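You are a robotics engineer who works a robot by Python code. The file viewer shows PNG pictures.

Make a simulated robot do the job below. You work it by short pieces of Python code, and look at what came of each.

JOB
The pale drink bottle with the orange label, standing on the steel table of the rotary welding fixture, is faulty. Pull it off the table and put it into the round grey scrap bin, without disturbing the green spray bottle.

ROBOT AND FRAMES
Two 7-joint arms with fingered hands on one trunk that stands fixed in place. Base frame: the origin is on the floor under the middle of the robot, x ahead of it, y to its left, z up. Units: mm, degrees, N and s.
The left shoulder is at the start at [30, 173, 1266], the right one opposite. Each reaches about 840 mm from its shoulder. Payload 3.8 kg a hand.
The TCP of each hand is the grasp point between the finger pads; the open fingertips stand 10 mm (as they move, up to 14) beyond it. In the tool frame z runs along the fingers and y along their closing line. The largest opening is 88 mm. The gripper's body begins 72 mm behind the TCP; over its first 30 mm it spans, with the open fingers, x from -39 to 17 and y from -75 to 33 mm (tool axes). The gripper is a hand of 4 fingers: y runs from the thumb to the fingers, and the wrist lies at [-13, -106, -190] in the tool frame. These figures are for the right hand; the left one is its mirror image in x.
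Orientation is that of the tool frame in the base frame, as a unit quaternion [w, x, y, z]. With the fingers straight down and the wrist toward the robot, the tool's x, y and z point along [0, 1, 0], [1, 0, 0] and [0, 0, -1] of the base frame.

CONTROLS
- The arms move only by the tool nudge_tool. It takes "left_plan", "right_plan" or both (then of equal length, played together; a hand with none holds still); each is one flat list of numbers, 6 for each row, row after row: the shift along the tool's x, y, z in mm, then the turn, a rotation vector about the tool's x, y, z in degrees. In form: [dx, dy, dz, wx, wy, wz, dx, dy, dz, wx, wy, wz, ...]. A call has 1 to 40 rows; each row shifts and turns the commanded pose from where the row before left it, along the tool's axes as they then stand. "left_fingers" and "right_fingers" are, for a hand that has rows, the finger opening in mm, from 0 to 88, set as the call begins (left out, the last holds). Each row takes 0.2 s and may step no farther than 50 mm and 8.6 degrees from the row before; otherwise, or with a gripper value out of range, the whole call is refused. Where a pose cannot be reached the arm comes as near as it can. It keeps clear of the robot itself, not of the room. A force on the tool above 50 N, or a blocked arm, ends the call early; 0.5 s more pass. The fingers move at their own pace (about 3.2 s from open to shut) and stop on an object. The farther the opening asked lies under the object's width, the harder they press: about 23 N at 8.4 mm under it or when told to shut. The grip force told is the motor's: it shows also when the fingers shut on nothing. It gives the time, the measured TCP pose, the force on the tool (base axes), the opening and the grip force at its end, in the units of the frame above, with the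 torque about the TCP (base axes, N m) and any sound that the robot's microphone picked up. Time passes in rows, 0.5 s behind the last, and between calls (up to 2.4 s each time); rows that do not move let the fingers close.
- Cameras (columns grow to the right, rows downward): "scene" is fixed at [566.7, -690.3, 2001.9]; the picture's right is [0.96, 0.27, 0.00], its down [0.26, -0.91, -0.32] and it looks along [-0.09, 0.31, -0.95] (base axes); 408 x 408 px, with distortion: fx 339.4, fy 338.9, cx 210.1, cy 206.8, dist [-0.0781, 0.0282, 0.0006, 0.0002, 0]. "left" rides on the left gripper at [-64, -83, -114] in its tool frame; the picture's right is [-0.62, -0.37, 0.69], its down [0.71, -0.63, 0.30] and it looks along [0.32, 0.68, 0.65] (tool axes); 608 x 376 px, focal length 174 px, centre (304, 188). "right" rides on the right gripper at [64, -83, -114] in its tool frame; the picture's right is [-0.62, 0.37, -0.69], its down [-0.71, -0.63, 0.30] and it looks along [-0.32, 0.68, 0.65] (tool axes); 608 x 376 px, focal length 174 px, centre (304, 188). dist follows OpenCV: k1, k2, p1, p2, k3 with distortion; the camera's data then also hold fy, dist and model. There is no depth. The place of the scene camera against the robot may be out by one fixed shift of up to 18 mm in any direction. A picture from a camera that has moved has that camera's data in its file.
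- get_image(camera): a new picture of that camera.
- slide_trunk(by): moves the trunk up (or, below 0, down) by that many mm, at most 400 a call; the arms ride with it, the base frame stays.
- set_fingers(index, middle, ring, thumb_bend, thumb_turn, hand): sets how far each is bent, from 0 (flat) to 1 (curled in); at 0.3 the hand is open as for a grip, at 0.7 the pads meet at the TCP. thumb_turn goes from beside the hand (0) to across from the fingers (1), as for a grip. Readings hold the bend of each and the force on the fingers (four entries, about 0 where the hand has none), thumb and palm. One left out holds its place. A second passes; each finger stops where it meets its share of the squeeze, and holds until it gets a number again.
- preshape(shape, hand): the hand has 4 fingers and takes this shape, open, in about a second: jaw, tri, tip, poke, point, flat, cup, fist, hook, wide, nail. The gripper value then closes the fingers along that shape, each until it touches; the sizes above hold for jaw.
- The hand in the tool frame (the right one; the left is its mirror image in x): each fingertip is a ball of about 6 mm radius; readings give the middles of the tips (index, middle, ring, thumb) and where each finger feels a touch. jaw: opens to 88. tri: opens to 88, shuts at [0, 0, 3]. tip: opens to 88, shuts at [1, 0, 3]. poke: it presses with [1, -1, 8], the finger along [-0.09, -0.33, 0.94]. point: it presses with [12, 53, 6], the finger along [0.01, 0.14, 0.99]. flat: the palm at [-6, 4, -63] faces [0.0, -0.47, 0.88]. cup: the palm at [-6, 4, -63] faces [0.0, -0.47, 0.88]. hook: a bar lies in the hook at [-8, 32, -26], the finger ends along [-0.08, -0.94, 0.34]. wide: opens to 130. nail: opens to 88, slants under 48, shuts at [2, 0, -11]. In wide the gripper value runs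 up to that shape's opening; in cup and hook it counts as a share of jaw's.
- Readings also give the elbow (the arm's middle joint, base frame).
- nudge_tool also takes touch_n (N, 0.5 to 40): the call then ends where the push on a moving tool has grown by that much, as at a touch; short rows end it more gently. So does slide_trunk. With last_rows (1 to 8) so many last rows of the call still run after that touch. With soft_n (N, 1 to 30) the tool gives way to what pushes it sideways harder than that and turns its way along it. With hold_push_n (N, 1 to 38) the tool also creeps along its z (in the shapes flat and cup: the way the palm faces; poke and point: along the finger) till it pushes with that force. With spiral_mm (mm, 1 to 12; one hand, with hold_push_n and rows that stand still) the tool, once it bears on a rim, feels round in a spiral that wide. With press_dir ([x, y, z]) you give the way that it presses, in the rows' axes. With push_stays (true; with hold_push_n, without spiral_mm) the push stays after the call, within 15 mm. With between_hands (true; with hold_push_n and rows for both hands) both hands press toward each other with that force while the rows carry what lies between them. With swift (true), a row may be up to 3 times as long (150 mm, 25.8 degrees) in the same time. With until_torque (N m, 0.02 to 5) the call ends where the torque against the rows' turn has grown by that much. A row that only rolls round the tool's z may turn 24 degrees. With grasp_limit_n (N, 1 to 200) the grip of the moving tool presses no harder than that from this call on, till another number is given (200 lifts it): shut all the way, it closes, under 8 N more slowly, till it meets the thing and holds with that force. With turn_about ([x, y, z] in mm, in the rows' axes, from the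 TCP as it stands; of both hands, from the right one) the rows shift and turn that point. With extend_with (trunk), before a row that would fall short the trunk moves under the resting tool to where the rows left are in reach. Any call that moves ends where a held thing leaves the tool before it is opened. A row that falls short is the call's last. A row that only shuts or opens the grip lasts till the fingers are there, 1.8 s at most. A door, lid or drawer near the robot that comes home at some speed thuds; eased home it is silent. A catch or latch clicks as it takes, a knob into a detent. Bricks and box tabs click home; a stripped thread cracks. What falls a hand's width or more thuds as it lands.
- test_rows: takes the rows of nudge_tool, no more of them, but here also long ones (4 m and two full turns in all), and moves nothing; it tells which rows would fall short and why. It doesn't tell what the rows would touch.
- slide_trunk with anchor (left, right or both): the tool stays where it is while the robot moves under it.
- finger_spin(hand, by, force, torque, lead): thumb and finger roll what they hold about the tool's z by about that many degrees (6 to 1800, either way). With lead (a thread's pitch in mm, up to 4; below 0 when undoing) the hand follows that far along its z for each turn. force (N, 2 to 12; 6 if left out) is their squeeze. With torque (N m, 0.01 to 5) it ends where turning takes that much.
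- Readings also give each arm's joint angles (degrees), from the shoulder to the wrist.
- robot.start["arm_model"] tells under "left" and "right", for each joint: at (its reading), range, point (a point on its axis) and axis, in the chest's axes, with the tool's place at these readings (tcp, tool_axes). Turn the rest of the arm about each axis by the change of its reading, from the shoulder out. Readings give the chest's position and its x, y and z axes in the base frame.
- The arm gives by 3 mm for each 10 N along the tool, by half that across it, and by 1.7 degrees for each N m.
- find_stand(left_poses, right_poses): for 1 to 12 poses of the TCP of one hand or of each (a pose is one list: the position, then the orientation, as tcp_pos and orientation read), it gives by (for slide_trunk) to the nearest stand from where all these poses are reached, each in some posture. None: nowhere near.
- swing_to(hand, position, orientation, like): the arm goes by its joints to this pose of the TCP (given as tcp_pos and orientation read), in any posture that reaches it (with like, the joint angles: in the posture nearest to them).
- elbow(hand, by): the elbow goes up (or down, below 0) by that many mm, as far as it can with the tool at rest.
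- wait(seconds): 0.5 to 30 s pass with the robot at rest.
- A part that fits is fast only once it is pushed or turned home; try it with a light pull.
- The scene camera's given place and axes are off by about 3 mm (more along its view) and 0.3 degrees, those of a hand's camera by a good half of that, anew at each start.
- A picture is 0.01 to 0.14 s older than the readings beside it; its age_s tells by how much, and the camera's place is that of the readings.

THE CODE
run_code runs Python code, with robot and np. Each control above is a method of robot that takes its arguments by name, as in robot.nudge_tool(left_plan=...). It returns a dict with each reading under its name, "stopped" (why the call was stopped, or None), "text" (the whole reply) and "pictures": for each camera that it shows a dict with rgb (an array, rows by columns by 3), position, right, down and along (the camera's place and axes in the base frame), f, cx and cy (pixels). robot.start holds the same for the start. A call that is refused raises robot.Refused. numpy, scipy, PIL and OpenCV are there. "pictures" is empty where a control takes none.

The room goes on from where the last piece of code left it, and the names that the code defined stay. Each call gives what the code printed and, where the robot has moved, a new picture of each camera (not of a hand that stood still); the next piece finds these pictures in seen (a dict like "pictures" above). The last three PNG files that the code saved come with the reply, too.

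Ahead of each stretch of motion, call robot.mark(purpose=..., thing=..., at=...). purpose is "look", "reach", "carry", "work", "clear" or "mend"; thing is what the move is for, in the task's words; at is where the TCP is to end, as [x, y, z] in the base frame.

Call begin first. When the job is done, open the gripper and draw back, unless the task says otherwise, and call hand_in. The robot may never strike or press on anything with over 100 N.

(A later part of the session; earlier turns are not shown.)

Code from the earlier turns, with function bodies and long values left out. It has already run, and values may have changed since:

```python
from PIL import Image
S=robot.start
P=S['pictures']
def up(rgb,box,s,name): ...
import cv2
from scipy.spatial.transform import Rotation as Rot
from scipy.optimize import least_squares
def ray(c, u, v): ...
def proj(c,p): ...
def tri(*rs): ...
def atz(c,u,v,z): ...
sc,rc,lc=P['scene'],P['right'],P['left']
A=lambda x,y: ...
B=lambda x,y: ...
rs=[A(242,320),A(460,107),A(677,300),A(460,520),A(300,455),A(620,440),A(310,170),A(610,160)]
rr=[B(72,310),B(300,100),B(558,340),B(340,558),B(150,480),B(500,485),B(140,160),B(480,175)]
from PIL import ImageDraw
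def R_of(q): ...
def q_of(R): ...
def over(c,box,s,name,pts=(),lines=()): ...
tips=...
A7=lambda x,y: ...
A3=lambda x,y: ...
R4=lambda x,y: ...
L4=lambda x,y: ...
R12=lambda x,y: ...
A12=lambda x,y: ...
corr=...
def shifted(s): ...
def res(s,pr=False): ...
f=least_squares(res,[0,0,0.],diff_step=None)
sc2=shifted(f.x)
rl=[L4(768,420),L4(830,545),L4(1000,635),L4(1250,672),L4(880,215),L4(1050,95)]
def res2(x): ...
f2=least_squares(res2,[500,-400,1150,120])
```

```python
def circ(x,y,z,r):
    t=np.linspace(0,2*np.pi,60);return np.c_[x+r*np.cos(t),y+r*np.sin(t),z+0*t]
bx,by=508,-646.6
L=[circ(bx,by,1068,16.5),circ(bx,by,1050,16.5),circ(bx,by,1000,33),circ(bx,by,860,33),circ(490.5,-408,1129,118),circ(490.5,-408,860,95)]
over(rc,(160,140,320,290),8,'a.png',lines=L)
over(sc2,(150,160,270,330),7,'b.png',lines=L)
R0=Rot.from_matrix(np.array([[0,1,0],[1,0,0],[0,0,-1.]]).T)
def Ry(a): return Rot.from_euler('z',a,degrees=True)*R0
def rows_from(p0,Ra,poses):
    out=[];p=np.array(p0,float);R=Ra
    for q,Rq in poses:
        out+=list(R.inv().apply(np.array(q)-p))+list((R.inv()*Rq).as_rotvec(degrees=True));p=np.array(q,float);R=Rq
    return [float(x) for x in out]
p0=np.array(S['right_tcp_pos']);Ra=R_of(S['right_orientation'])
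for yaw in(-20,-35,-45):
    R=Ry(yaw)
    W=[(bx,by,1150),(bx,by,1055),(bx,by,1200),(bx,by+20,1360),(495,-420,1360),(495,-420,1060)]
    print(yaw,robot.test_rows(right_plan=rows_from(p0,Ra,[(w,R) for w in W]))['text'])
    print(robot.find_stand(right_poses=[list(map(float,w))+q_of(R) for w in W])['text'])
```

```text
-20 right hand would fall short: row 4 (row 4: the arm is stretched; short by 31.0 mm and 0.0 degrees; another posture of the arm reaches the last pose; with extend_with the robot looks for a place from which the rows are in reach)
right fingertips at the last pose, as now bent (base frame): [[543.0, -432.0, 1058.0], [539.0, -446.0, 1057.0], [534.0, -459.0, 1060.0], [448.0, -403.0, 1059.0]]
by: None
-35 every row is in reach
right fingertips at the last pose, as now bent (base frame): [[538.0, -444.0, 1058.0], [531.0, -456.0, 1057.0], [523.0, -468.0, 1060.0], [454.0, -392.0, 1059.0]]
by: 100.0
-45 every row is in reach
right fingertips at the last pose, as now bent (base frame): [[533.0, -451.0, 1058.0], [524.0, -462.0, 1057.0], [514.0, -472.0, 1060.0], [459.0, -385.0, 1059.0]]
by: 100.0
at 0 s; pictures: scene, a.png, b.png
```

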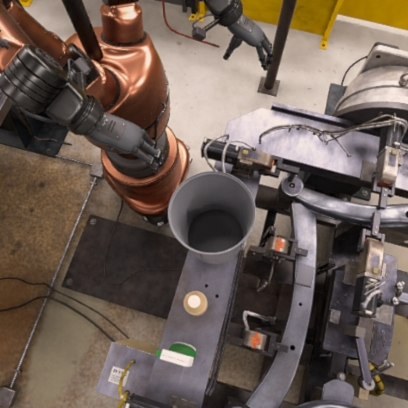

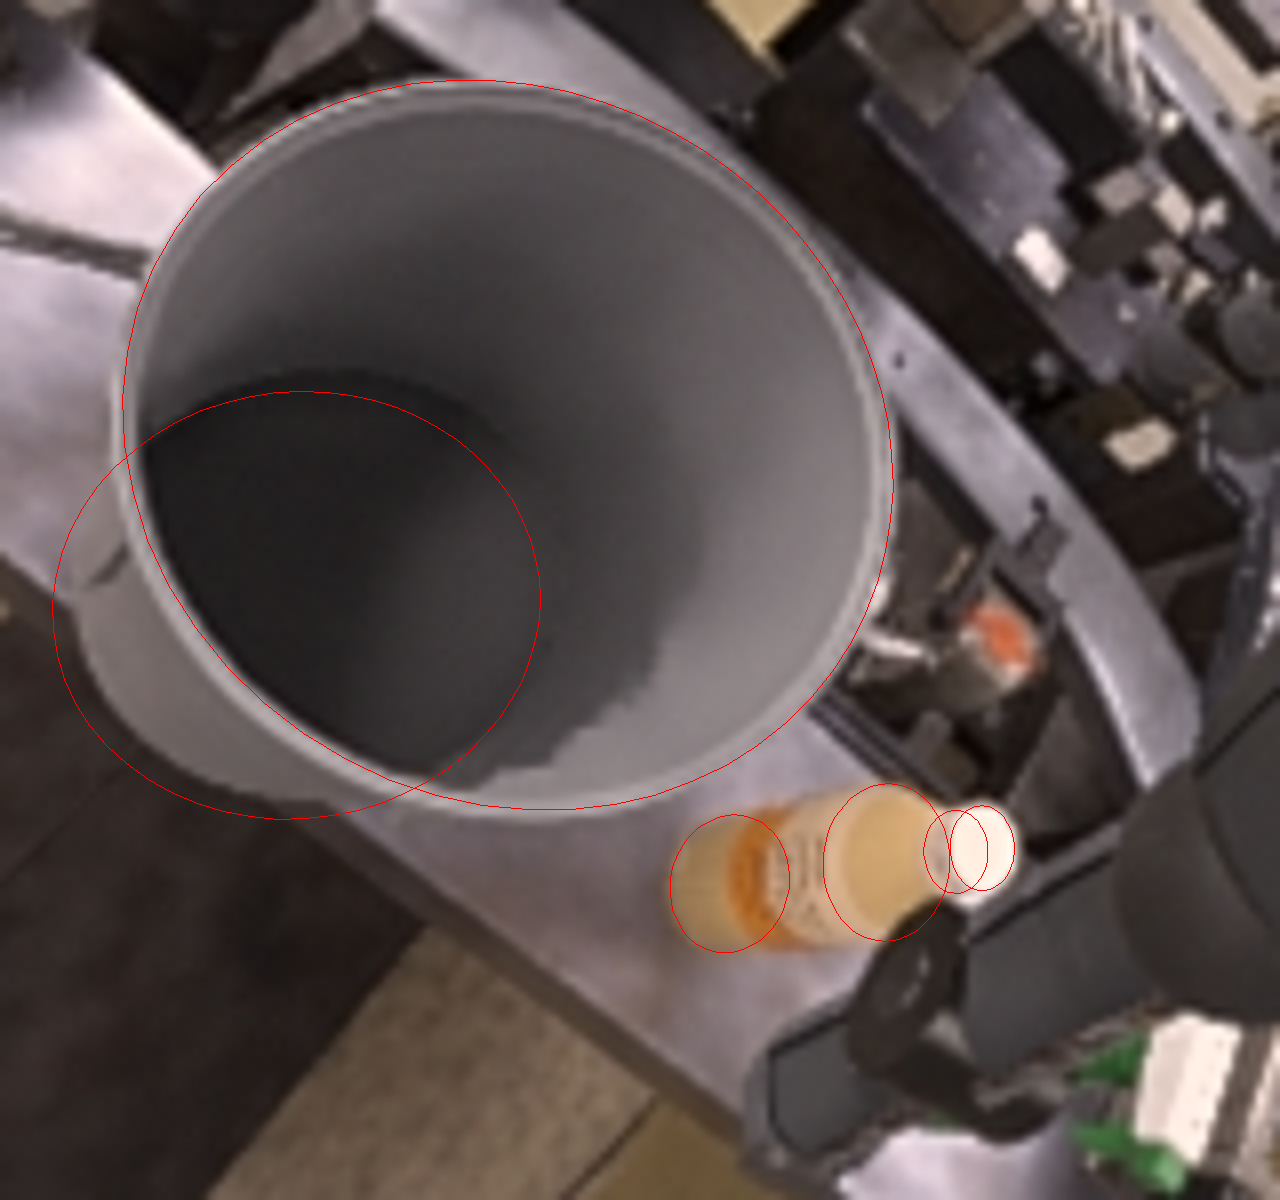

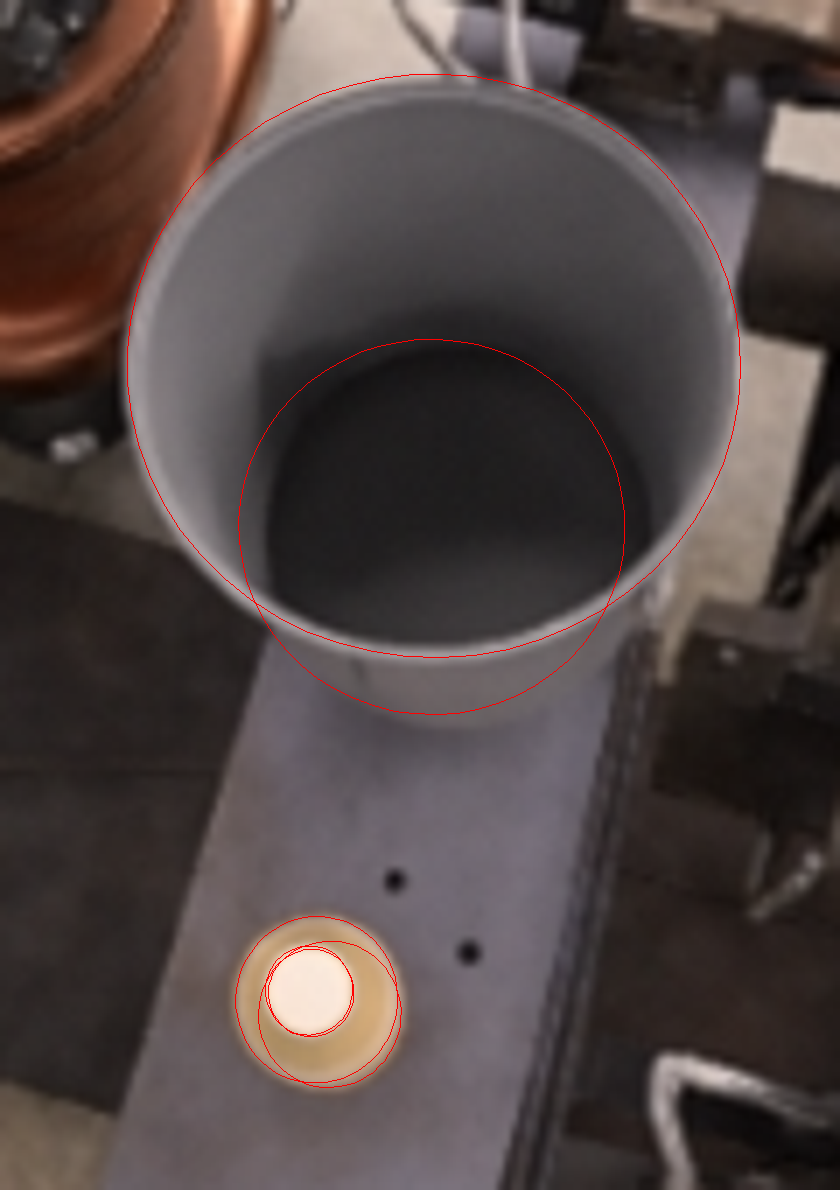

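```python
from scipy.spatial.transform import Slerp
from math import comb
def bez(ctrl,n=400):
    ctrl=np.array(ctrl,float);k=len(ctrl)-1;t=np.linspace(0,1,n)[:,None]
    return sum(comb(k,i)*t**i*(1-t)**(k-i)*ctrl[i] for i in range(k+1))
def timed(path,Ra,Rb,n):
    s=np.r_[0,np.cumsum(np.linalg.norm(np.diff(path,axis=0),axis=1))]
    t=np.arange(1,n+1)/n;u=t*t*(3-2*t)
    sl=Slerp([0,1],Rot.concatenate([Ra,Rb]))
    return [(np.array([np.interp(a*s[-1],s,path[:,i]) for i in range(3)]),sl(min(1,a))) for a in u]
def show(r):
    print('stopped:',r['stopped'])
    print('\n'.join(l for l in r['text'].split('\n') if not l.startswith('left_') or 'tcp' in l))
RG=Ry(-40)
pre=np.array([bx,by,1115.])
robot.mark(purpose='reach',thing='pale drink bottle with the orange label',at=[bx,by,1056])
r=robot.preshape(shape='tri',hand='right');show(r)
plan=rows_from(p0,Ra,timed(bez([p0,(470,-600,1330),(bx,by,1230),pre]),Ra,RG,16))
t=robot.test_rows(right_plan=plan);print(t['text'])
if 'every row' in t['text']:
    r=robot.nudge_tool(right_plan=plan,right_fingers=66);show(r)
    cmd=pre.copy()
```

```text
stopped: None
t: 0.9
left_tcp_pos: [487.1, -91.7, 1347.9]
right_tcp_pos: [346.9, -434.9, 1433.1]
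right_orientation: [-0.001, 0.707, 0.707, 0.001]
right_wrist_force: [-0.6, -0.5, -0.3]
right_torque: [0.0, -0.01, 0.01]
right_grip_width: 86.5
right_grip_force: 0.0
right_shape: tri
right_bend: [0.31, 0.3, 0.93, 0.3, 0.97]
right_finger forces: [0.0, 0.0, 0.0, 0.1, 0.0, 0.0]
right_fingertips: [[7.2, 48.9, 2.6], [-7.6, 49.8, 3.6], [-21.0, -5.9, -43.6], [-0.6, -50.8, 0.7]]
right_joint angles: [34.9, -11.7, 1.8, 87.7, 6.7, 63.0, -40.5]
right_elbow: [6.4, -265.1, 1575.6]
trunk travel left (down, up): [-273.0, 317.0]
chest position: [1.0, -1.3, 1265.8]
chest axes: [[1.0, 0.0, -0.0002], [0.0, 1.0, 0.0001], [0.0002, -0.0001, 1.0]]
every row is in reach
right fingertips at the last pose, as now bent (base frame): [[550.0, -673.0, 1114.0], [541.0, -684.0, 1113.0], [489.0, -659.0, 1160.0], [469.0, -614.0, 1115.0]]
stopped: None
t: 4.5
left_tcp_pos: [487.5, -92.0, 1347.5]
right_tcp_pos: [508.2, -648.5, 1114.9]
right_orientation: [0.001, 0.905, 0.425, 0.0]
right_wrist_force: [-0.2, 0.1, 0.4]
right_torque: [0.01, 0.0, -0.01]
right_grip_width: 65.7
right_grip_force: 0.0
right_shape: tri
right_bend: [0.39, 0.4, 0.95, 0.42, 0.99]
right_finger forces: [0.0, 0.0, 0.1, 0.1, 0.1, 0.0]
right_fingertips: [[7.0, 39.4, 3.2], [-7.2, 40.1, 3.3], [-21.1, -6.0, -45.6], [-0.5, -39.6, 1.7]]
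right_joint angles: [37.0, 42.9, -14.0, 61.2, 1.7, 25.3, -9.6]
right_elbow: [222.9, -390.1, 1410.8]
right joints allow a turn about the tool's z of: [60.0, -40.0]
trunk travel left (down, up): [-273.0, 317.0]
chest position: [1.1, -1.3, 1265.9]
chest axes: [[1.0, 0.0, -0.0002], [0.0, 1.0, 0.0001], [0.0002, -0.0001, 1.0]]
at 5 s; pictures: scene, right
```

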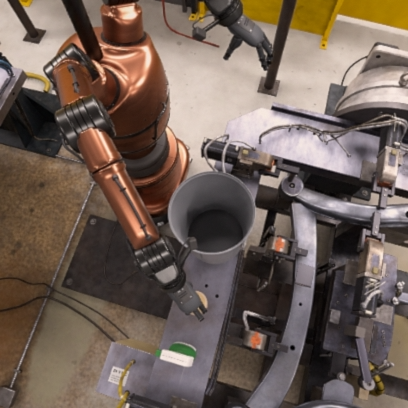

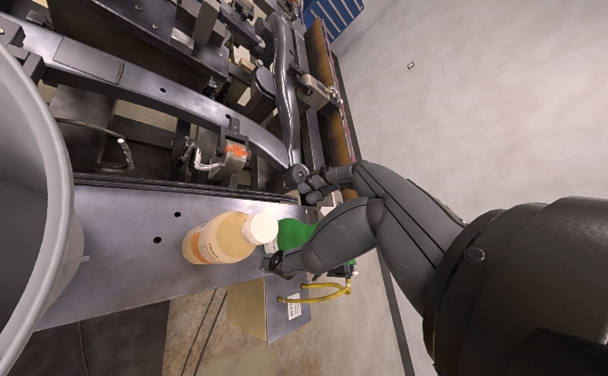

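```python
c1=seen['right'];print({a:b for a,b in c1.items() if a!='rgb'})
over(c1,(170,180,320,290),8,'a.png',lines=L[:4])
up(c1['rgb'],(220,195,295,265),16,'b.png')
over(c1,(0,0,608,376),2,'c.png',lines=L[:4]+[circ(490.5,-408,1129,118)[35:58]])
```

```text
{'position': array([ 483.2, -544.7, 1229.3]), 'right': array([-0.116 , -0.712 ,  0.6924]), 'down': array([-0.9406, -0.145 , -0.3067]), 'along': array([ 0.3188, -0.687 , -0.653 ]), 'f': 173.6, 'cx': 304.0, 'cy': 188.0, 'age_s': 0.088}
at 5 s; pictures: a.png, b.png, c.png
```

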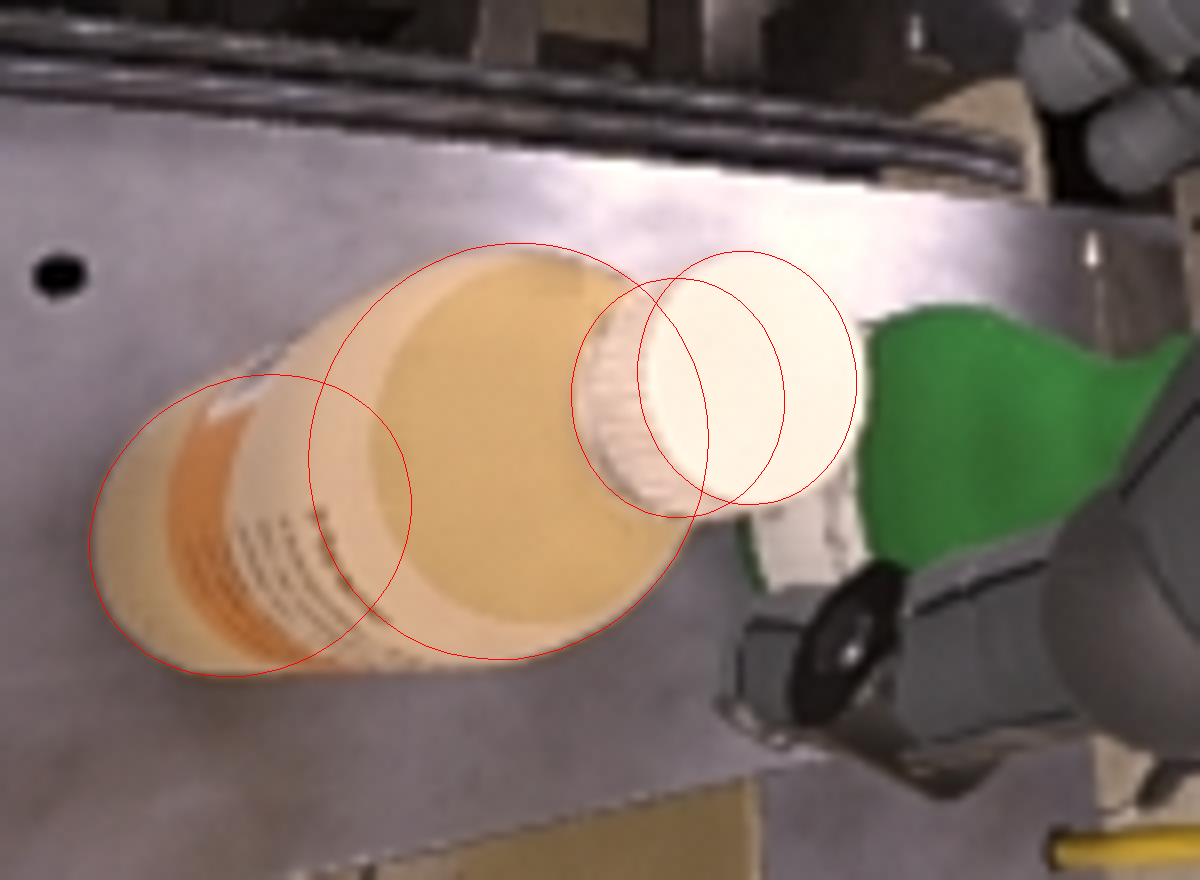

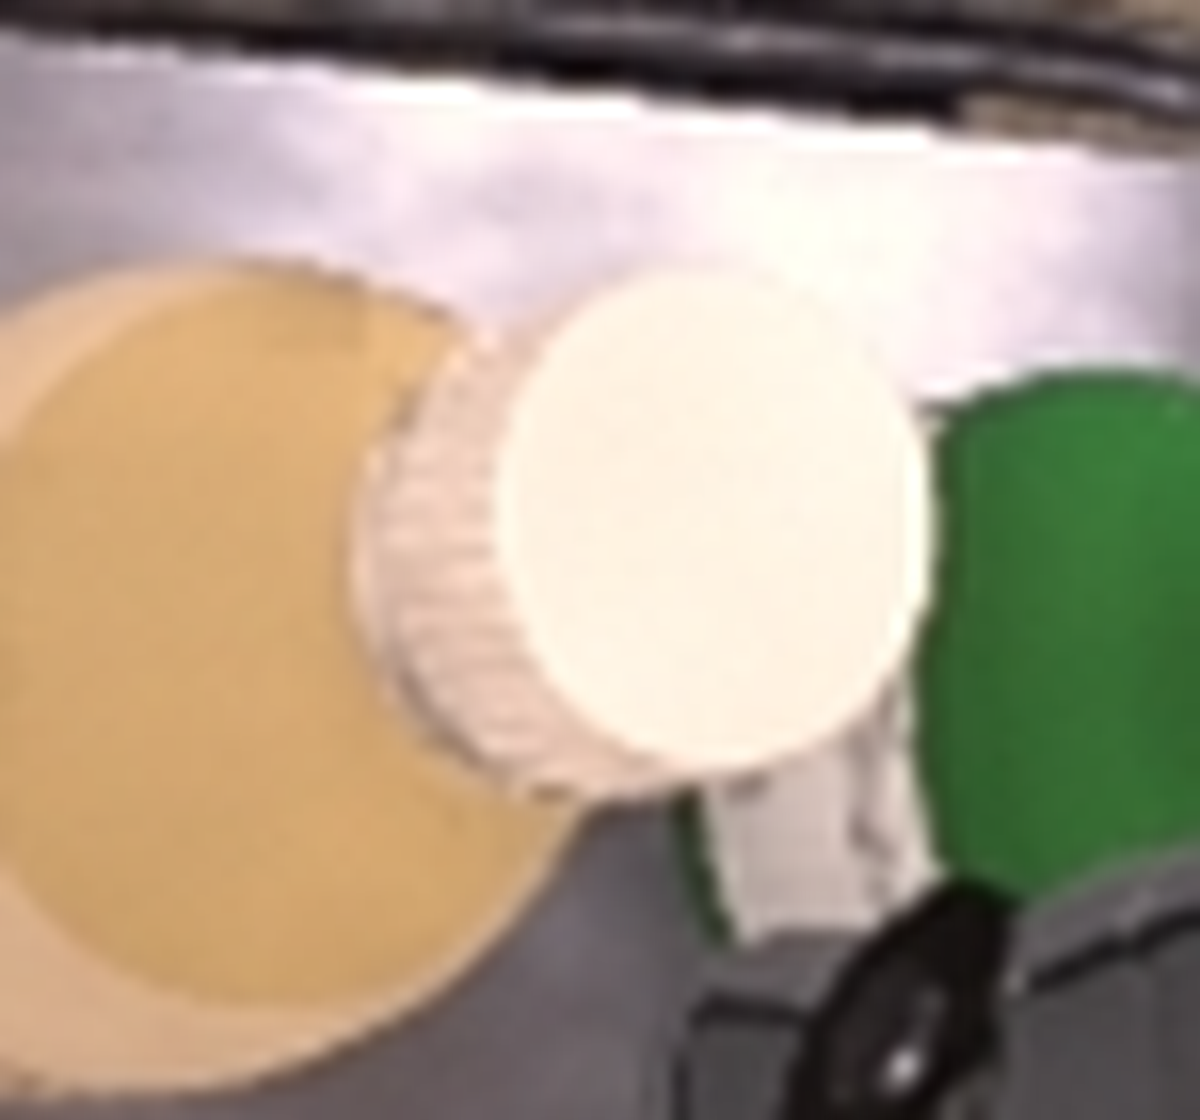

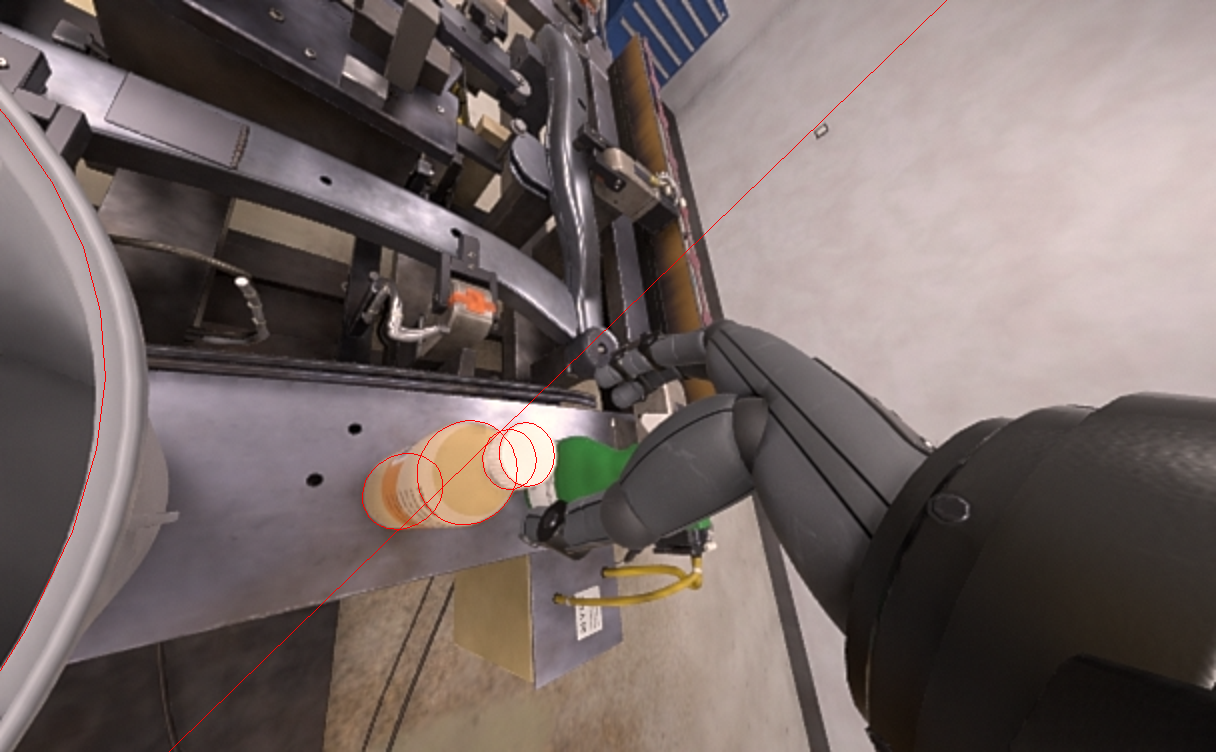

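```python
cap,e=tri(ray(c1,220+715/16,195+520/16),ray(sc2,*A12(530,317)),ray(rc,*R12(636,252)));print(cap,e)
print('table holes',tri(ray(c1,354/2,429/2),ray(sc2,*A12(803,253))),tri(ray(c1,314/2,480/2),ray(sc2,*A12(677,129))))
g=np.array([508.,-647.5,1058.])
cur=np.array(r['right_tcp_pos'])
robot.mark(purpose='reach',thing='pale drink bottle with the orange label',at=list(map(float,g)))
tgt=np.array([508,-646.3,1058.])
plan=rows_from(cmd,RG,timed(bez([cmd,tgt]),RG,RG,6))
r=robot.nudge_tool(right_plan=plan,right_fingers=56);show(r);cmd=tgt
if r['stopped'] is None and np.linalg.norm(r['right_wrist_force'])<3:
    r=robot.nudge_tool(right_plan=[0]*6*2,right_fingers=0);show(r)
```

```text
[ 507.61425735 -646.5666051  1068.87078409] [0.5, 0.4, 0.1]
table holes (array([ 562.55536613, -602.38802544,  860.5294098 ]), [0.2, 0.2]) (array([ 520.44018901, -579.87006272,  862.48192631]), [0.0, 0.0])
stopped: None
t: 6.2
left_tcp_pos: [487.5, -92.0, 1347.5]
right_tcp_pos: [507.7, -647.5, 1059.7]
right_orientation: [0.0, 0.905, 0.425, 0.0]
right_wrist_force: [0.7, 0.3, -0.8]
right_torque: [-0.01, 0.0, -0.01]
right_grip_width: 57.2
right_grip_force: 0.0
right_shape: tri
right_bend: [0.44, 0.45, 0.95, 0.44, 0.99]
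right_finger forces: [0.1, 0.2, 0.0, 0.1, 0.0, 0.0]
right_fingertips: [[7.2, 33.8, 3.8], [-6.5, 33.5, 2.9], [-21.1, -6.0, -45.6], [0.1, -34.1, 2.4]]
right_joint angles: [39.3, 48.0, -12.4, 61.8, 2.4, 19.4, -10.7]
right_elbow: [229.5, -401.2, 1385.5]
right joints allow a turn about the tool's z of: [70.0, -40.0]
trunk travel left (down, up): [-273.0, 317.0]
chest position: [1.1, -1.3, 1265.9]
chest axes: [[1.0, 0.0, -0.0003], [0.0, 1.0, 0.0002], [0.0003, -0.0002, 1.0]]
stopped: None
t: 9.2
left_tcp_pos: [487.6, -92.1, 1347.5]
right_tcp_pos: [507.0, -647.2, 1057.4]
right_orientation: [0.001, 0.905, 0.425, 0.0]
right_wrist_force: [0.3, -0.7, -0.3]
right_mean force: [0.34, -0.15, -0.1]
right_torque: [-0.03, -0.07, -0.03]
right_grip_width: 21.5
right_grip_force: 23.0
right_shape: tri
right_bend: [0.6, 0.6, 1.0, 0.56, 1.0]
right_finger forces: [11.6, 10.7, 0.0, 0.0, 22.5, 0.0]
right_fingertips: [[7.5, 16.4, 3.3], [-7.6, 18.3, 3.1], [-20.3, -4.8, -54.6], [1.4, -20.2, 2.2]]
right_touch: [[8.2, 14.4, 3.3], [-6.9, 14.3, 2.5], -, [0.2, -16.9, 1.7]]
right_joint angles: [39.3, 47.8, -12.4, 62.3, 2.4, 19.1, -10.8]
right_elbow: [227.4, -400.5, 1385.9]
right joints allow a turn about the tool's z of: [70.0, -40.0]
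trunk travel left (down, up): [-273.0, 317.0]
chest position: [1.2, -1.5, 1265.8]
chest axes: [[1.0, 0.0, -0.0003], [0.0, 1.0, 0.0003], [0.0003, -0.0003, 1.0]]
at 9 s; pictures: scene, right
```

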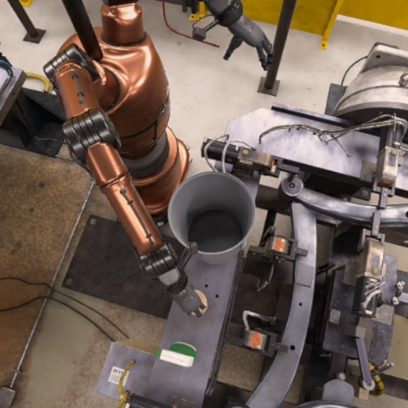

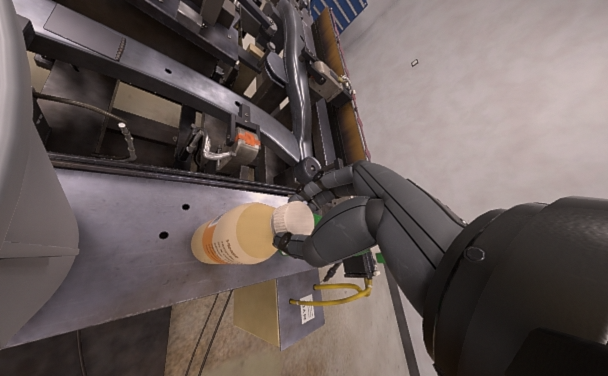

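```python
c2=seen['right']
place=np.array([503.,-414.,1062.])
robot.mark(purpose='carry',thing='pale drink bottle with the orange label',at=list(map(float,place)))
tgt=cmd+[0,0,35]
r=robot.nudge_tool(right_plan=rows_from(cmd,RG,timed(bez([cmd,tgt]),RG,RG,4)));show(r);cmd=tgt
c3=r['pictures'].get('right') or robot.get_image(camera='right')['pictures']['right']
a=np.hstack([c2['rgb'][160:290,175:345],c3['rgb'][160:290,175:345]])
up(a,(0,0,340,130),5,'a.png')
```

```text
stopped: None
t: 10.5
left_tcp_pos: [487.1, -90.6, 1347.1]
right_tcp_pos: [507.4, -646.3, 1094.9]
right_orientation: [0.0, 0.905, 0.425, 0.0]
right_wrist_force: [0.0, -0.5, -3.0]
right_torque: [0.02, 0.0, 0.02]
right_grip_width: 21.2
right_grip_force: 23.1
right_shape: tri
right_bend: [0.6, 0.6, 1.0, 0.56, 1.0]
right_finger forces: [11.5, 10.5, 0.0, 0.1, 22.4, 0.1]
right_fingertips: [[7.5, 16.4, 3.3], [-7.6, 18.3, 3.1], [-20.8, -4.5, -54.9], [1.4, -20.2, 2.2]]
right_touch: [[7.2, 13.7, 2.9], [-7.2, 14.6, 3.1], -, [0.8, -16.7, 2.7]]
right_joint angles: [37.7, 44.4, -13.5, 62.1, 1.9, 22.8, -9.9]
right_elbow: [223.0, -394.5, 1403.4]
right joints allow a turn about the tool's z of: [70.0, -40.0]
trunk travel left (down, up): [-273.0, 317.0]
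chest position: [1.4, -1.6, 1265.8]
chest axes: [[1.0, 0.0, -0.0005], [0.0, 1.0, 0.0004], [0.0005, -0.0004, 1.0]]
at 10 s; pictures: scene, right, a.png
```

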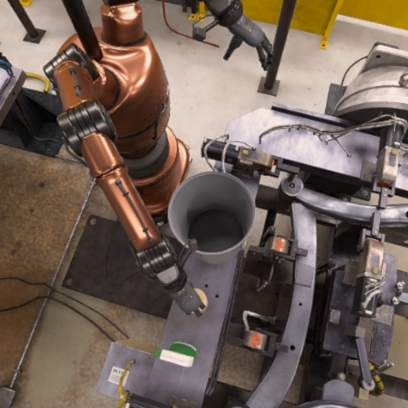

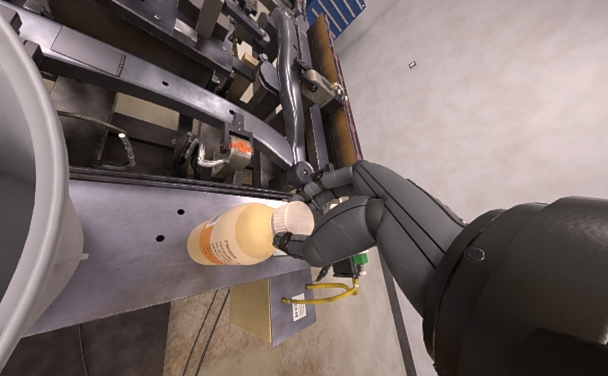

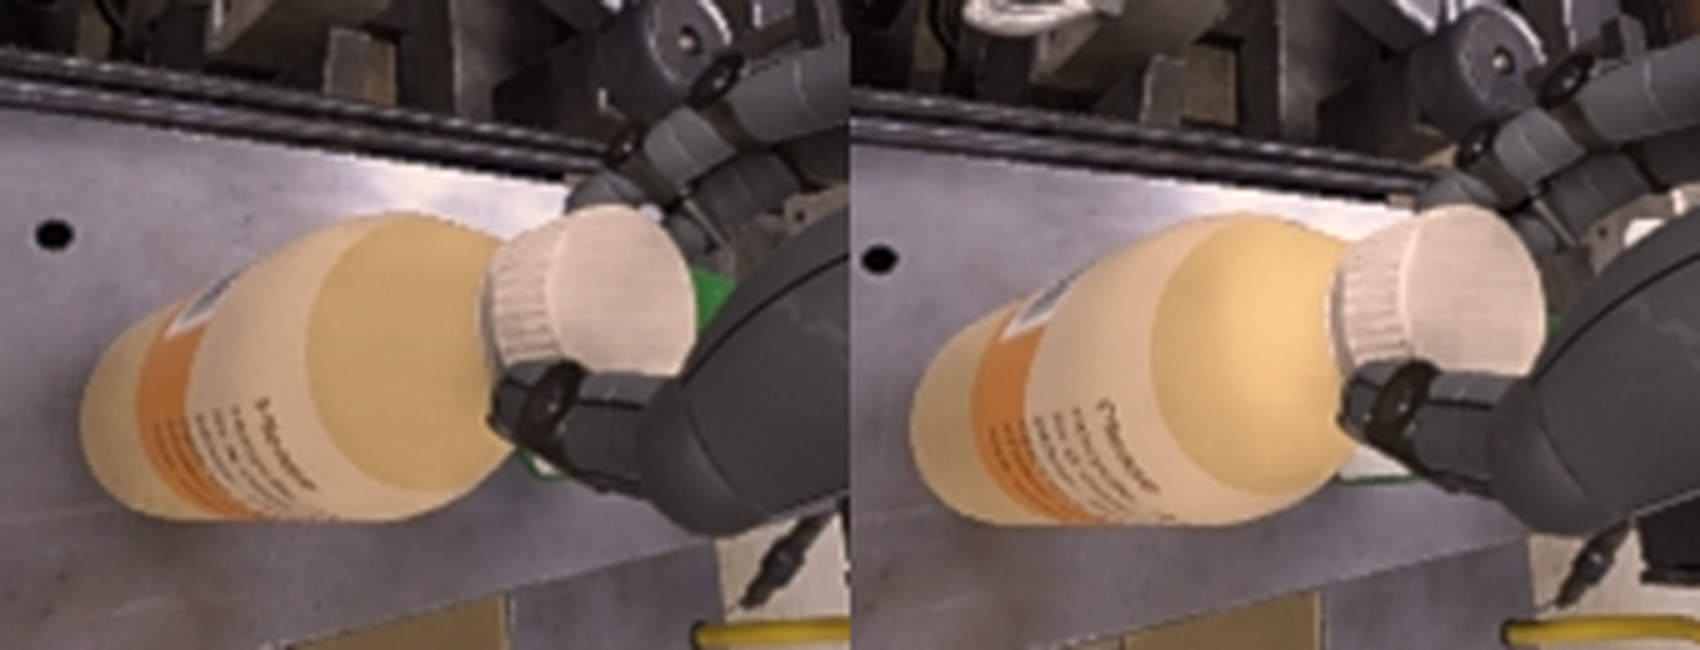

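```python
r1=[(64/2,180/2),(104/2,260/2),(127/2,370/2),(115/2,490/2),(70/2,610/2),(15/2,700/2)]
def res3(x):
    out=[]
    for c,l in((sc2,rs),(rc,rr),(lc,rl),(c1,r1)):
        for u,v in l:
            p=atz(c,u,v,x[2]);out.append(np.hypot(*(p[:2]-x[:2]))-x[3])
    return out
f3=least_squares(res3,[500,-400,1150,120]);print(f3.x,np.round(f3.fun,1))
rim=circ(*f3.x)
path=np.vstack([bez([cmd,(508,-646,1160),(508,-644,1220),(507,-640,1275)]),
 bez([(507,-640,1275),(506,-635,1350),(505,-595,1385),(504,-530,1385)]),
 bez([(504,-530,1385),(503,-460,1385),(503,-416,1350),(503,-415,1270)]),
 bez([(503,-415,1270),(503,-414,1085)])])
def clr(p):
    dr=np.maximum(np.hypot(rim[:,0]-p[0],rim[:,1]-p[1])-34,0);dz=np.maximum(np.maximum(p[2]-198-rim[:,2],rim[:,2]-p[2]-10),0)
    return np.hypot(dr,dz).min()
print('bottle clearance',min(clr(p) for p in path))
print('camera clearance',np.linalg.norm(rim-(place+RG.apply([64,-83,-114])),axis=1).min())
poses=timed(path,RG,RG,30);plan=rows_from(cmd,RG,poses)
print(np.linalg.norm(np.reshape(plan,(-1,6))[:,:3],axis=1).max())
print(robot.test_rows(right_plan=plan)['text'])
```

```text
[ 490.8037328  -408.73785619 1127.76578421  118.23656669] [-0.6 -1.4 -1.2 -1.1 -0.3 -6.  -3.8  0.5  1.8  0.7 -0.1  0.2  1.  -3.9
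 -0.1  1.1 -0.8 -1.5  1.3  2.1  3.1  1.8  0.5  0.7  1.   1.6  1.9  1.5]
bottle clearance 52.24676117681113
camera clearance 52.52791079533059
36.275681746015174
every row is in reach
right fingertips at the last pose, as now bent (base frame): [[521.0, -419.0, 1082.0], [511.0, -432.0, 1082.0], [486.0, -427.0, 1140.0], [488.0, -400.0, 1083.0]]
at 11 s; pictures: scene
```

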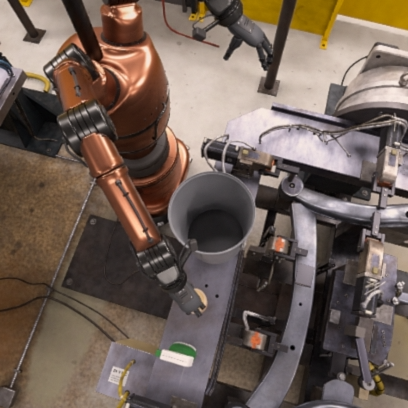

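```python
robot.mark(purpose='carry',thing='pale drink bottle with the orange label',at=list(map(float,place)))
r=robot.nudge_tool(right_plan=plan);show(r);cmd=poses[-1][0]
```

```text
stopped: None
t: 17.3
left_tcp_pos: [486.7, -90.3, 1347.5]
right_tcp_pos: [502.3, -414.5, 1085.2]
right_orientation: [0.0, 0.905, 0.425, 0.0]
right_wrist_force: [-0.2, 0.2, -2.4]
right_torque: [0.02, -0.02, 0.02]
right_grip_width: 21.2
right_grip_force: 23.1
right_shape: tri
right_bend: [0.6, 0.6, 1.0, 0.56, 1.0]
right_finger forces: [12.3, 10.9, 0.0, 0.0, 22.9, 0.0]
right_fingertips: [[7.2, 17.4, 2.9], [-7.5, 17.3, 2.7], [-21.2, -2.4, -55.3], [0.0, -21.5, 1.9]]
right_touch: [[6.0, 13.6, 3.5], [-7.2, 14.4, 2.8], -, [0.1, -17.5, 2.1]]
right_joint angles: [-14.0, 39.5, -50.7, 107.7, -51.8, -1.4, 69.9]
right_elbow: [250.3, -227.6, 1493.4]
right joints allow a turn about the tool's z of: [140.0, -20.0]
trunk travel left (down, up): [-273.0, 317.0]
chest position: [1.5, -1.4, 1265.8]
chest axes: [[1.0, 0.0, -0.0006], [0.0, 1.0, 0.0003], [0.0006, -0.0003, 1.0]]
at 17 s; pictures: scene, right
```

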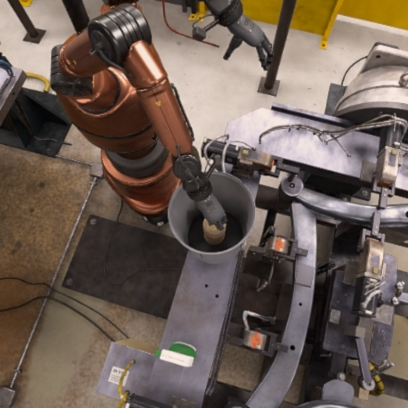

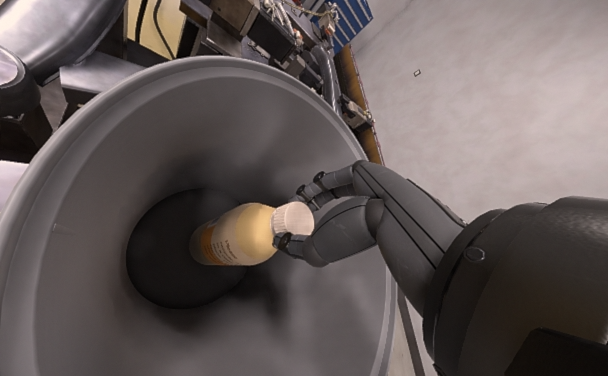

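```python
robot.mark(purpose='carry',thing='pale drink bottle with the orange label',at=list(map(float,place)))
plan=[0,0,4,0,0,0]*3+[0,0,2.5,0,0,0]*8
r=robot.nudge_tool(right_plan=plan,touch_n=2.5);show(r)
```

```text
stopped: stopped in row 8 (right hand): the force on the tool changed by as much as was asked; the commanded pose now lies on the row's line, as far along as the tool got
t: 19.5
left_tcp_pos: [486.8, -91.7, 1346.1]
right_tcp_pos: [503.1, -412.7, 1067.1]
right_orientation: [0.0, 0.905, 0.425, 0.0]
right_wrist_force: [-0.2, 0.1, -2.6]
right_torque: [-0.04, 0.0, -0.01]
right_grip_width: 21.6
right_grip_force: 22.6
right_shape: tri
right_bend: [0.6, 0.6, 1.0, 0.56, 1.0]
right_finger forces: [12.2, 11.7, 0.1, 0.0, 23.3, 0.0]
right_fingertips: [[7.2, 17.4, 2.9], [-7.5, 17.3, 2.7], [-21.2, -2.4, -55.3], [0.0, -21.5, 1.9]]
right_touch: [[6.3, 14.0, 2.9], [-6.8, 14.6, 2.9], -, [-0.8, -17.2, 2.7]]
right_joint angles: [-14.4, 43.8, -52.9, 107.5, -49.4, -5.1, 70.3]
right_elbow: [267.4, -218.3, 1480.1]
right joints allow a turn about the tool's z of: [140.0, -150.0]
trunk travel left (down, up): [-273.0, 317.0]
chest position: [1.3, -1.3, 1265.8]
chest axes: [[1.0, 0.0, -0.0004], [0.0, 1.0, 0.0001], [0.0004, -0.0001, 1.0]]
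stopped in row 8 (right hand): the force on the tool changed by as much as was asked; the commanded pose now lies on the row's line, as far along as the tool got
at 19 s; pictures: scene, right
```

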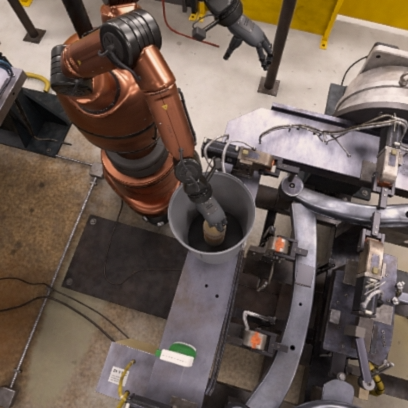

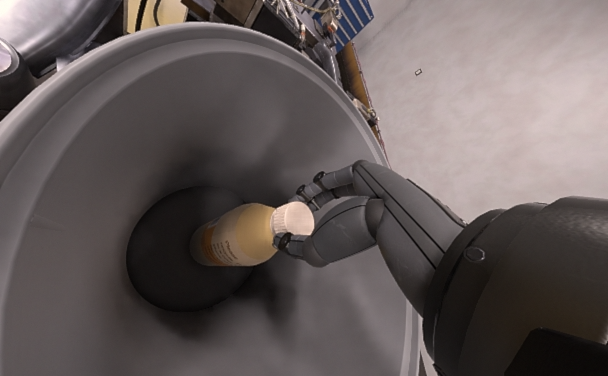

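```python
robot.mark(purpose='carry',thing='pale drink bottle with the orange label',at=[503.,-413.,1063.])
r=robot.nudge_tool(right_plan=[0,0,1.75,0,0,0]*2+[0]*18);show(r)
```

```text
stopped: None
t: 20.5
left_tcp_pos: [485.9, -91.8, 1347.2]
right_tcp_pos: [502.3, -414.3, 1067.6]
right_orientation: [0.001, 0.905, 0.425, 0.0]
right_wrist_force: [-0.4, 0.5, 3.4]
right_mean force: [-0.96, 0.12, 3.48]
right_torque: [0.02, -0.02, 0.01]
right_grip_width: 21.6
right_grip_force: 22.4
right_shape: tri
right_bend: [0.6, 0.6, 1.0, 0.56, 1.0]
right_finger forces: [12.2, 11.8, 0.0, 0.0, 23.9, 0.1]
right_fingertips: [[7.2, 17.4, 2.9], [-7.5, 17.3, 2.7], [-21.2, -2.4, -55.3], [0.0, -21.5, 1.9]]
right_touch: [[6.3, 14.1, 3.5], [-7.0, 13.6, 2.8], -, [-0.1, -17.0, 2.4]]
right_joint angles: [-14.3, 44.2, -53.2, 107.5, -49.2, -5.6, 70.3]
right_elbow: [272.1, -217.1, 1480.2]
right joints allow a turn about the tool's z of: [140.0, -150.0]
trunk travel left (down, up): [-273.0, 317.0]
chest position: [0.7, -0.9, 1265.9]
chest axes: [[1.0, 0.0, 0.0001], [0.0, 1.0, -0.0002], [-0.0001, 0.0002, 1.0]]
at 21 s; pictures: scene
```

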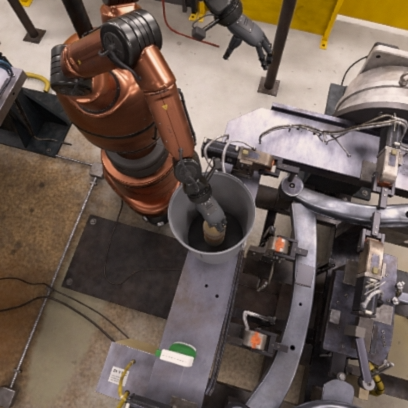

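```python
end=np.array([410.,-450.,1310.])
robot.mark(purpose='clear',thing='pale drink bottle with the orange label',at=list(map(float,end)))
cmd=np.array([503.,-414.,1065.])
poses=timed(bez([cmd,(503,-414,1200),(503,-414,1280),end]),RG,RG,13);plan=rows_from(cmd,RG,poses)
t=robot.test_rows(right_plan=plan);print(t['text'])
r=robot.nudge_tool(right_plan=[0]*6,right_fingers=58);show(r)
if 'every row' in t['text'] and r['right_grip_width']>45:
    r=robot.nudge_tool(right_plan=plan);show(r)
s=robot.get_image(camera='scene')['pictures']['scene']
a=np.hstack([sc['rgb'][160:385,140:275],s['rgb'][160:385,140:275]]);up(a,(0,0,270,225),5,'a.png')
```

```text
every row is in reach
right fingertips at the last pose, as now bent (base frame): [[427.0, -455.0, 1305.0], [417.0, -467.0, 1305.0], [394.0, -464.0, 1363.0], [393.0, -436.0, 1306.0]]
stopped: None
t: 23.3
left_tcp_pos: [486.3, -92.1, 1347.1]
right_tcp_pos: [503.5, -415.3, 1067.8]
right_orientation: [0.0, 0.905, 0.425, 0.0]
right_wrist_force: [0.3, 1.3, -0.1]
right_mean force: [-0.06, -0.02, -0.23]
right_torque: [-0.01, -0.01, -0.02]
right_grip_width: 58.5
right_grip_force: 0.0
right_shape: tri
right_bend: [0.44, 0.44, 0.95, 0.43, 0.99]
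right_finger forces: [0.0, 0.0, 0.1, 0.0, 0.0, 0.0]
right_fingertips: [[7.1, 35.0, 3.8], [-6.6, 35.3, 2.8], [-21.1, -7.0, -46.9], [0.6, -36.0, 3.1]]
right_joint angles: [-14.1, 43.8, -52.8, 107.4, -49.4, -5.1, 70.2]
right_elbow: [269.1, -220.0, 1480.1]
right joints allow a turn about the tool's z of: [140.0, -150.0]
trunk travel left (down, up): [-273.0, 317.0]
chest position: [1.2, -1.2, 1265.8]
chest axes: [[1.0, 0.0, -0.0003], [0.0, 1.0, 0.0001], [0.0003, -0.0001, 1.0]]
stopped: None
t: 26.3
left_tcp_pos: [486.3, -92.1, 1347.1]
right_tcp_pos: [410.3, -449.2, 1308.8]
right_orientation: [0.0, 0.905, 0.425, 0.0]
right_wrist_force: [0.0, 0.3, -0.9]
right_torque: [0.02, -0.03, 0.01]
right_grip_width: 58.5
right_grip_force: 0.2
right_shape: tri
right_bend: [0.44, 0.44, 0.95, 0.43, 0.99]
right_finger forces: [0.0, 0.1, 0.0, 0.0, 0.1, 0.1]
right_fingertips: [[7.1, 35.0, 3.8], [-6.6, 35.3, 2.8], [-21.1, -7.0, -46.9], [0.6, -36.0, 3.1]]
right_joint angles: [-9.6, -3.7, -31.1, 105.8, -45.0, 38.8, 38.2]
right_elbow: [42.5, -300.0, 1565.8]
right joints allow a turn about the tool's z of: [130.0, -130.0]
trunk travel left (down, up): [-273.0, 317.0]
chest position: [1.2, -1.2, 1265.8]
chest axes: [[1.0, 0.0, -0.0003], [0.0, 1.0, 0.0001], [0.0003, -0.0001, 1.0]]
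at 26 s; pictures: scene, right, a.png
```

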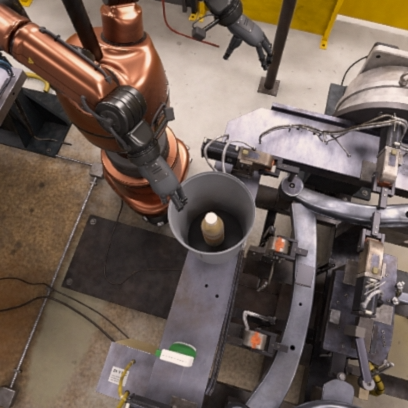

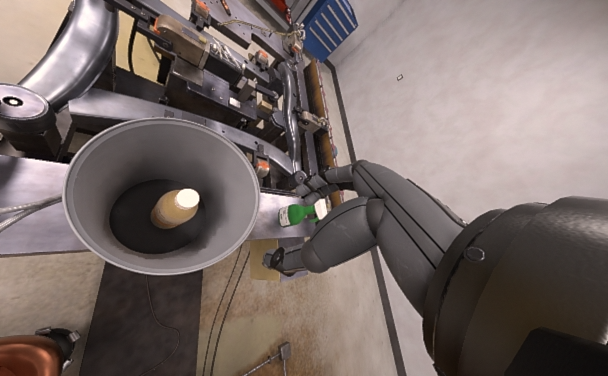

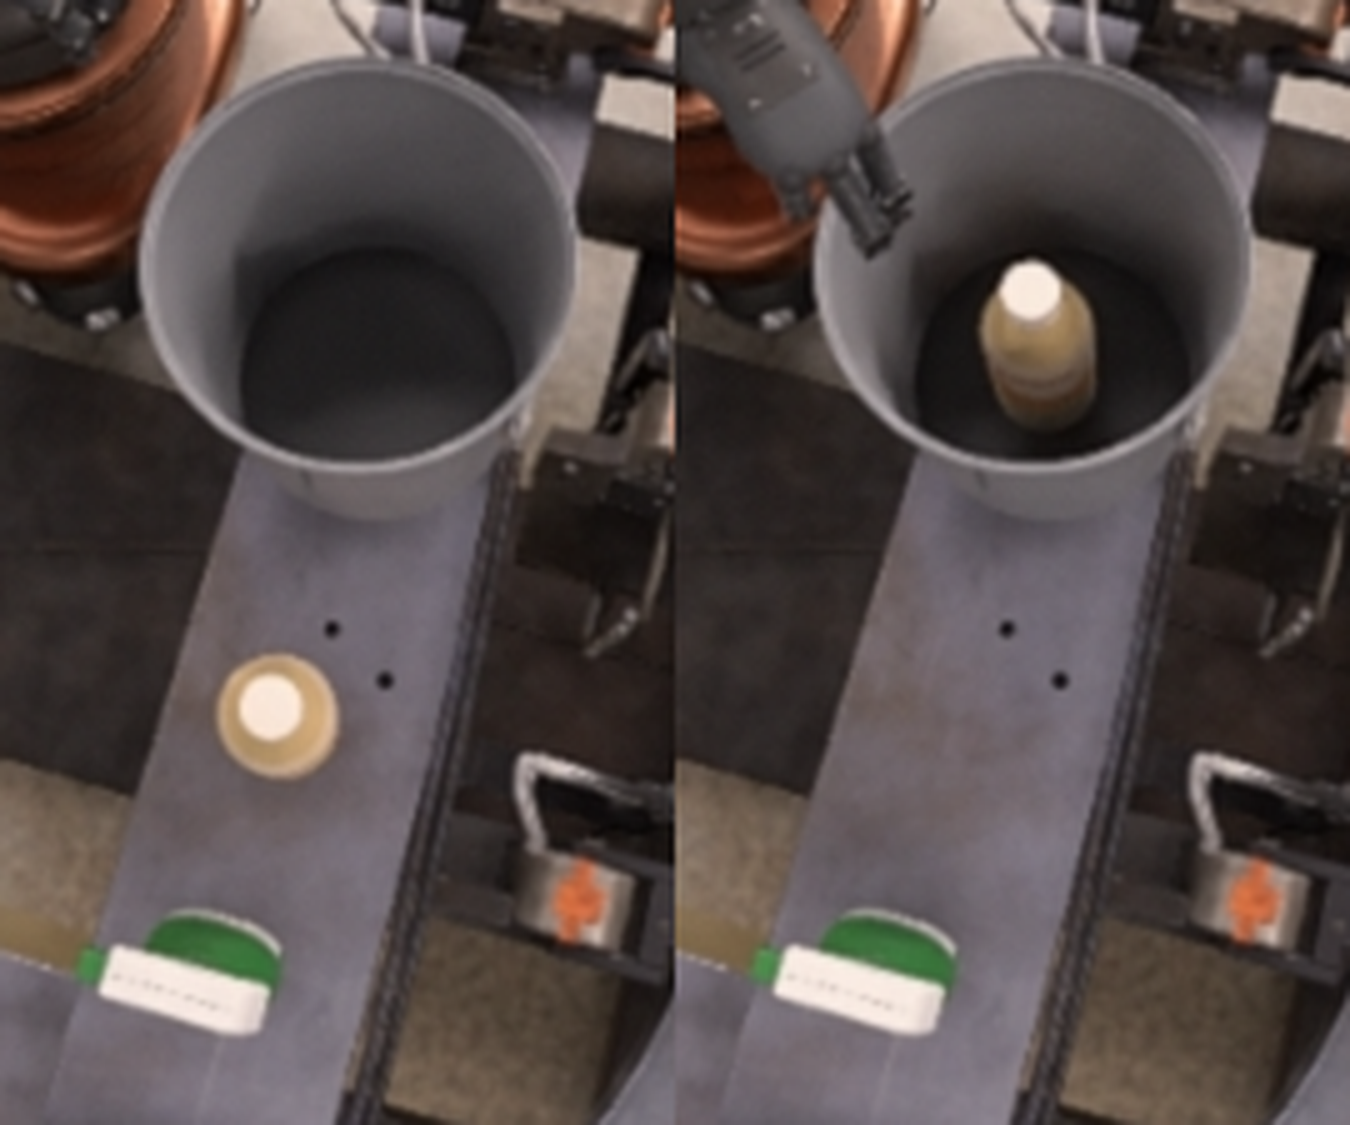

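Request:
hand_in()

```text
Handed in.
```

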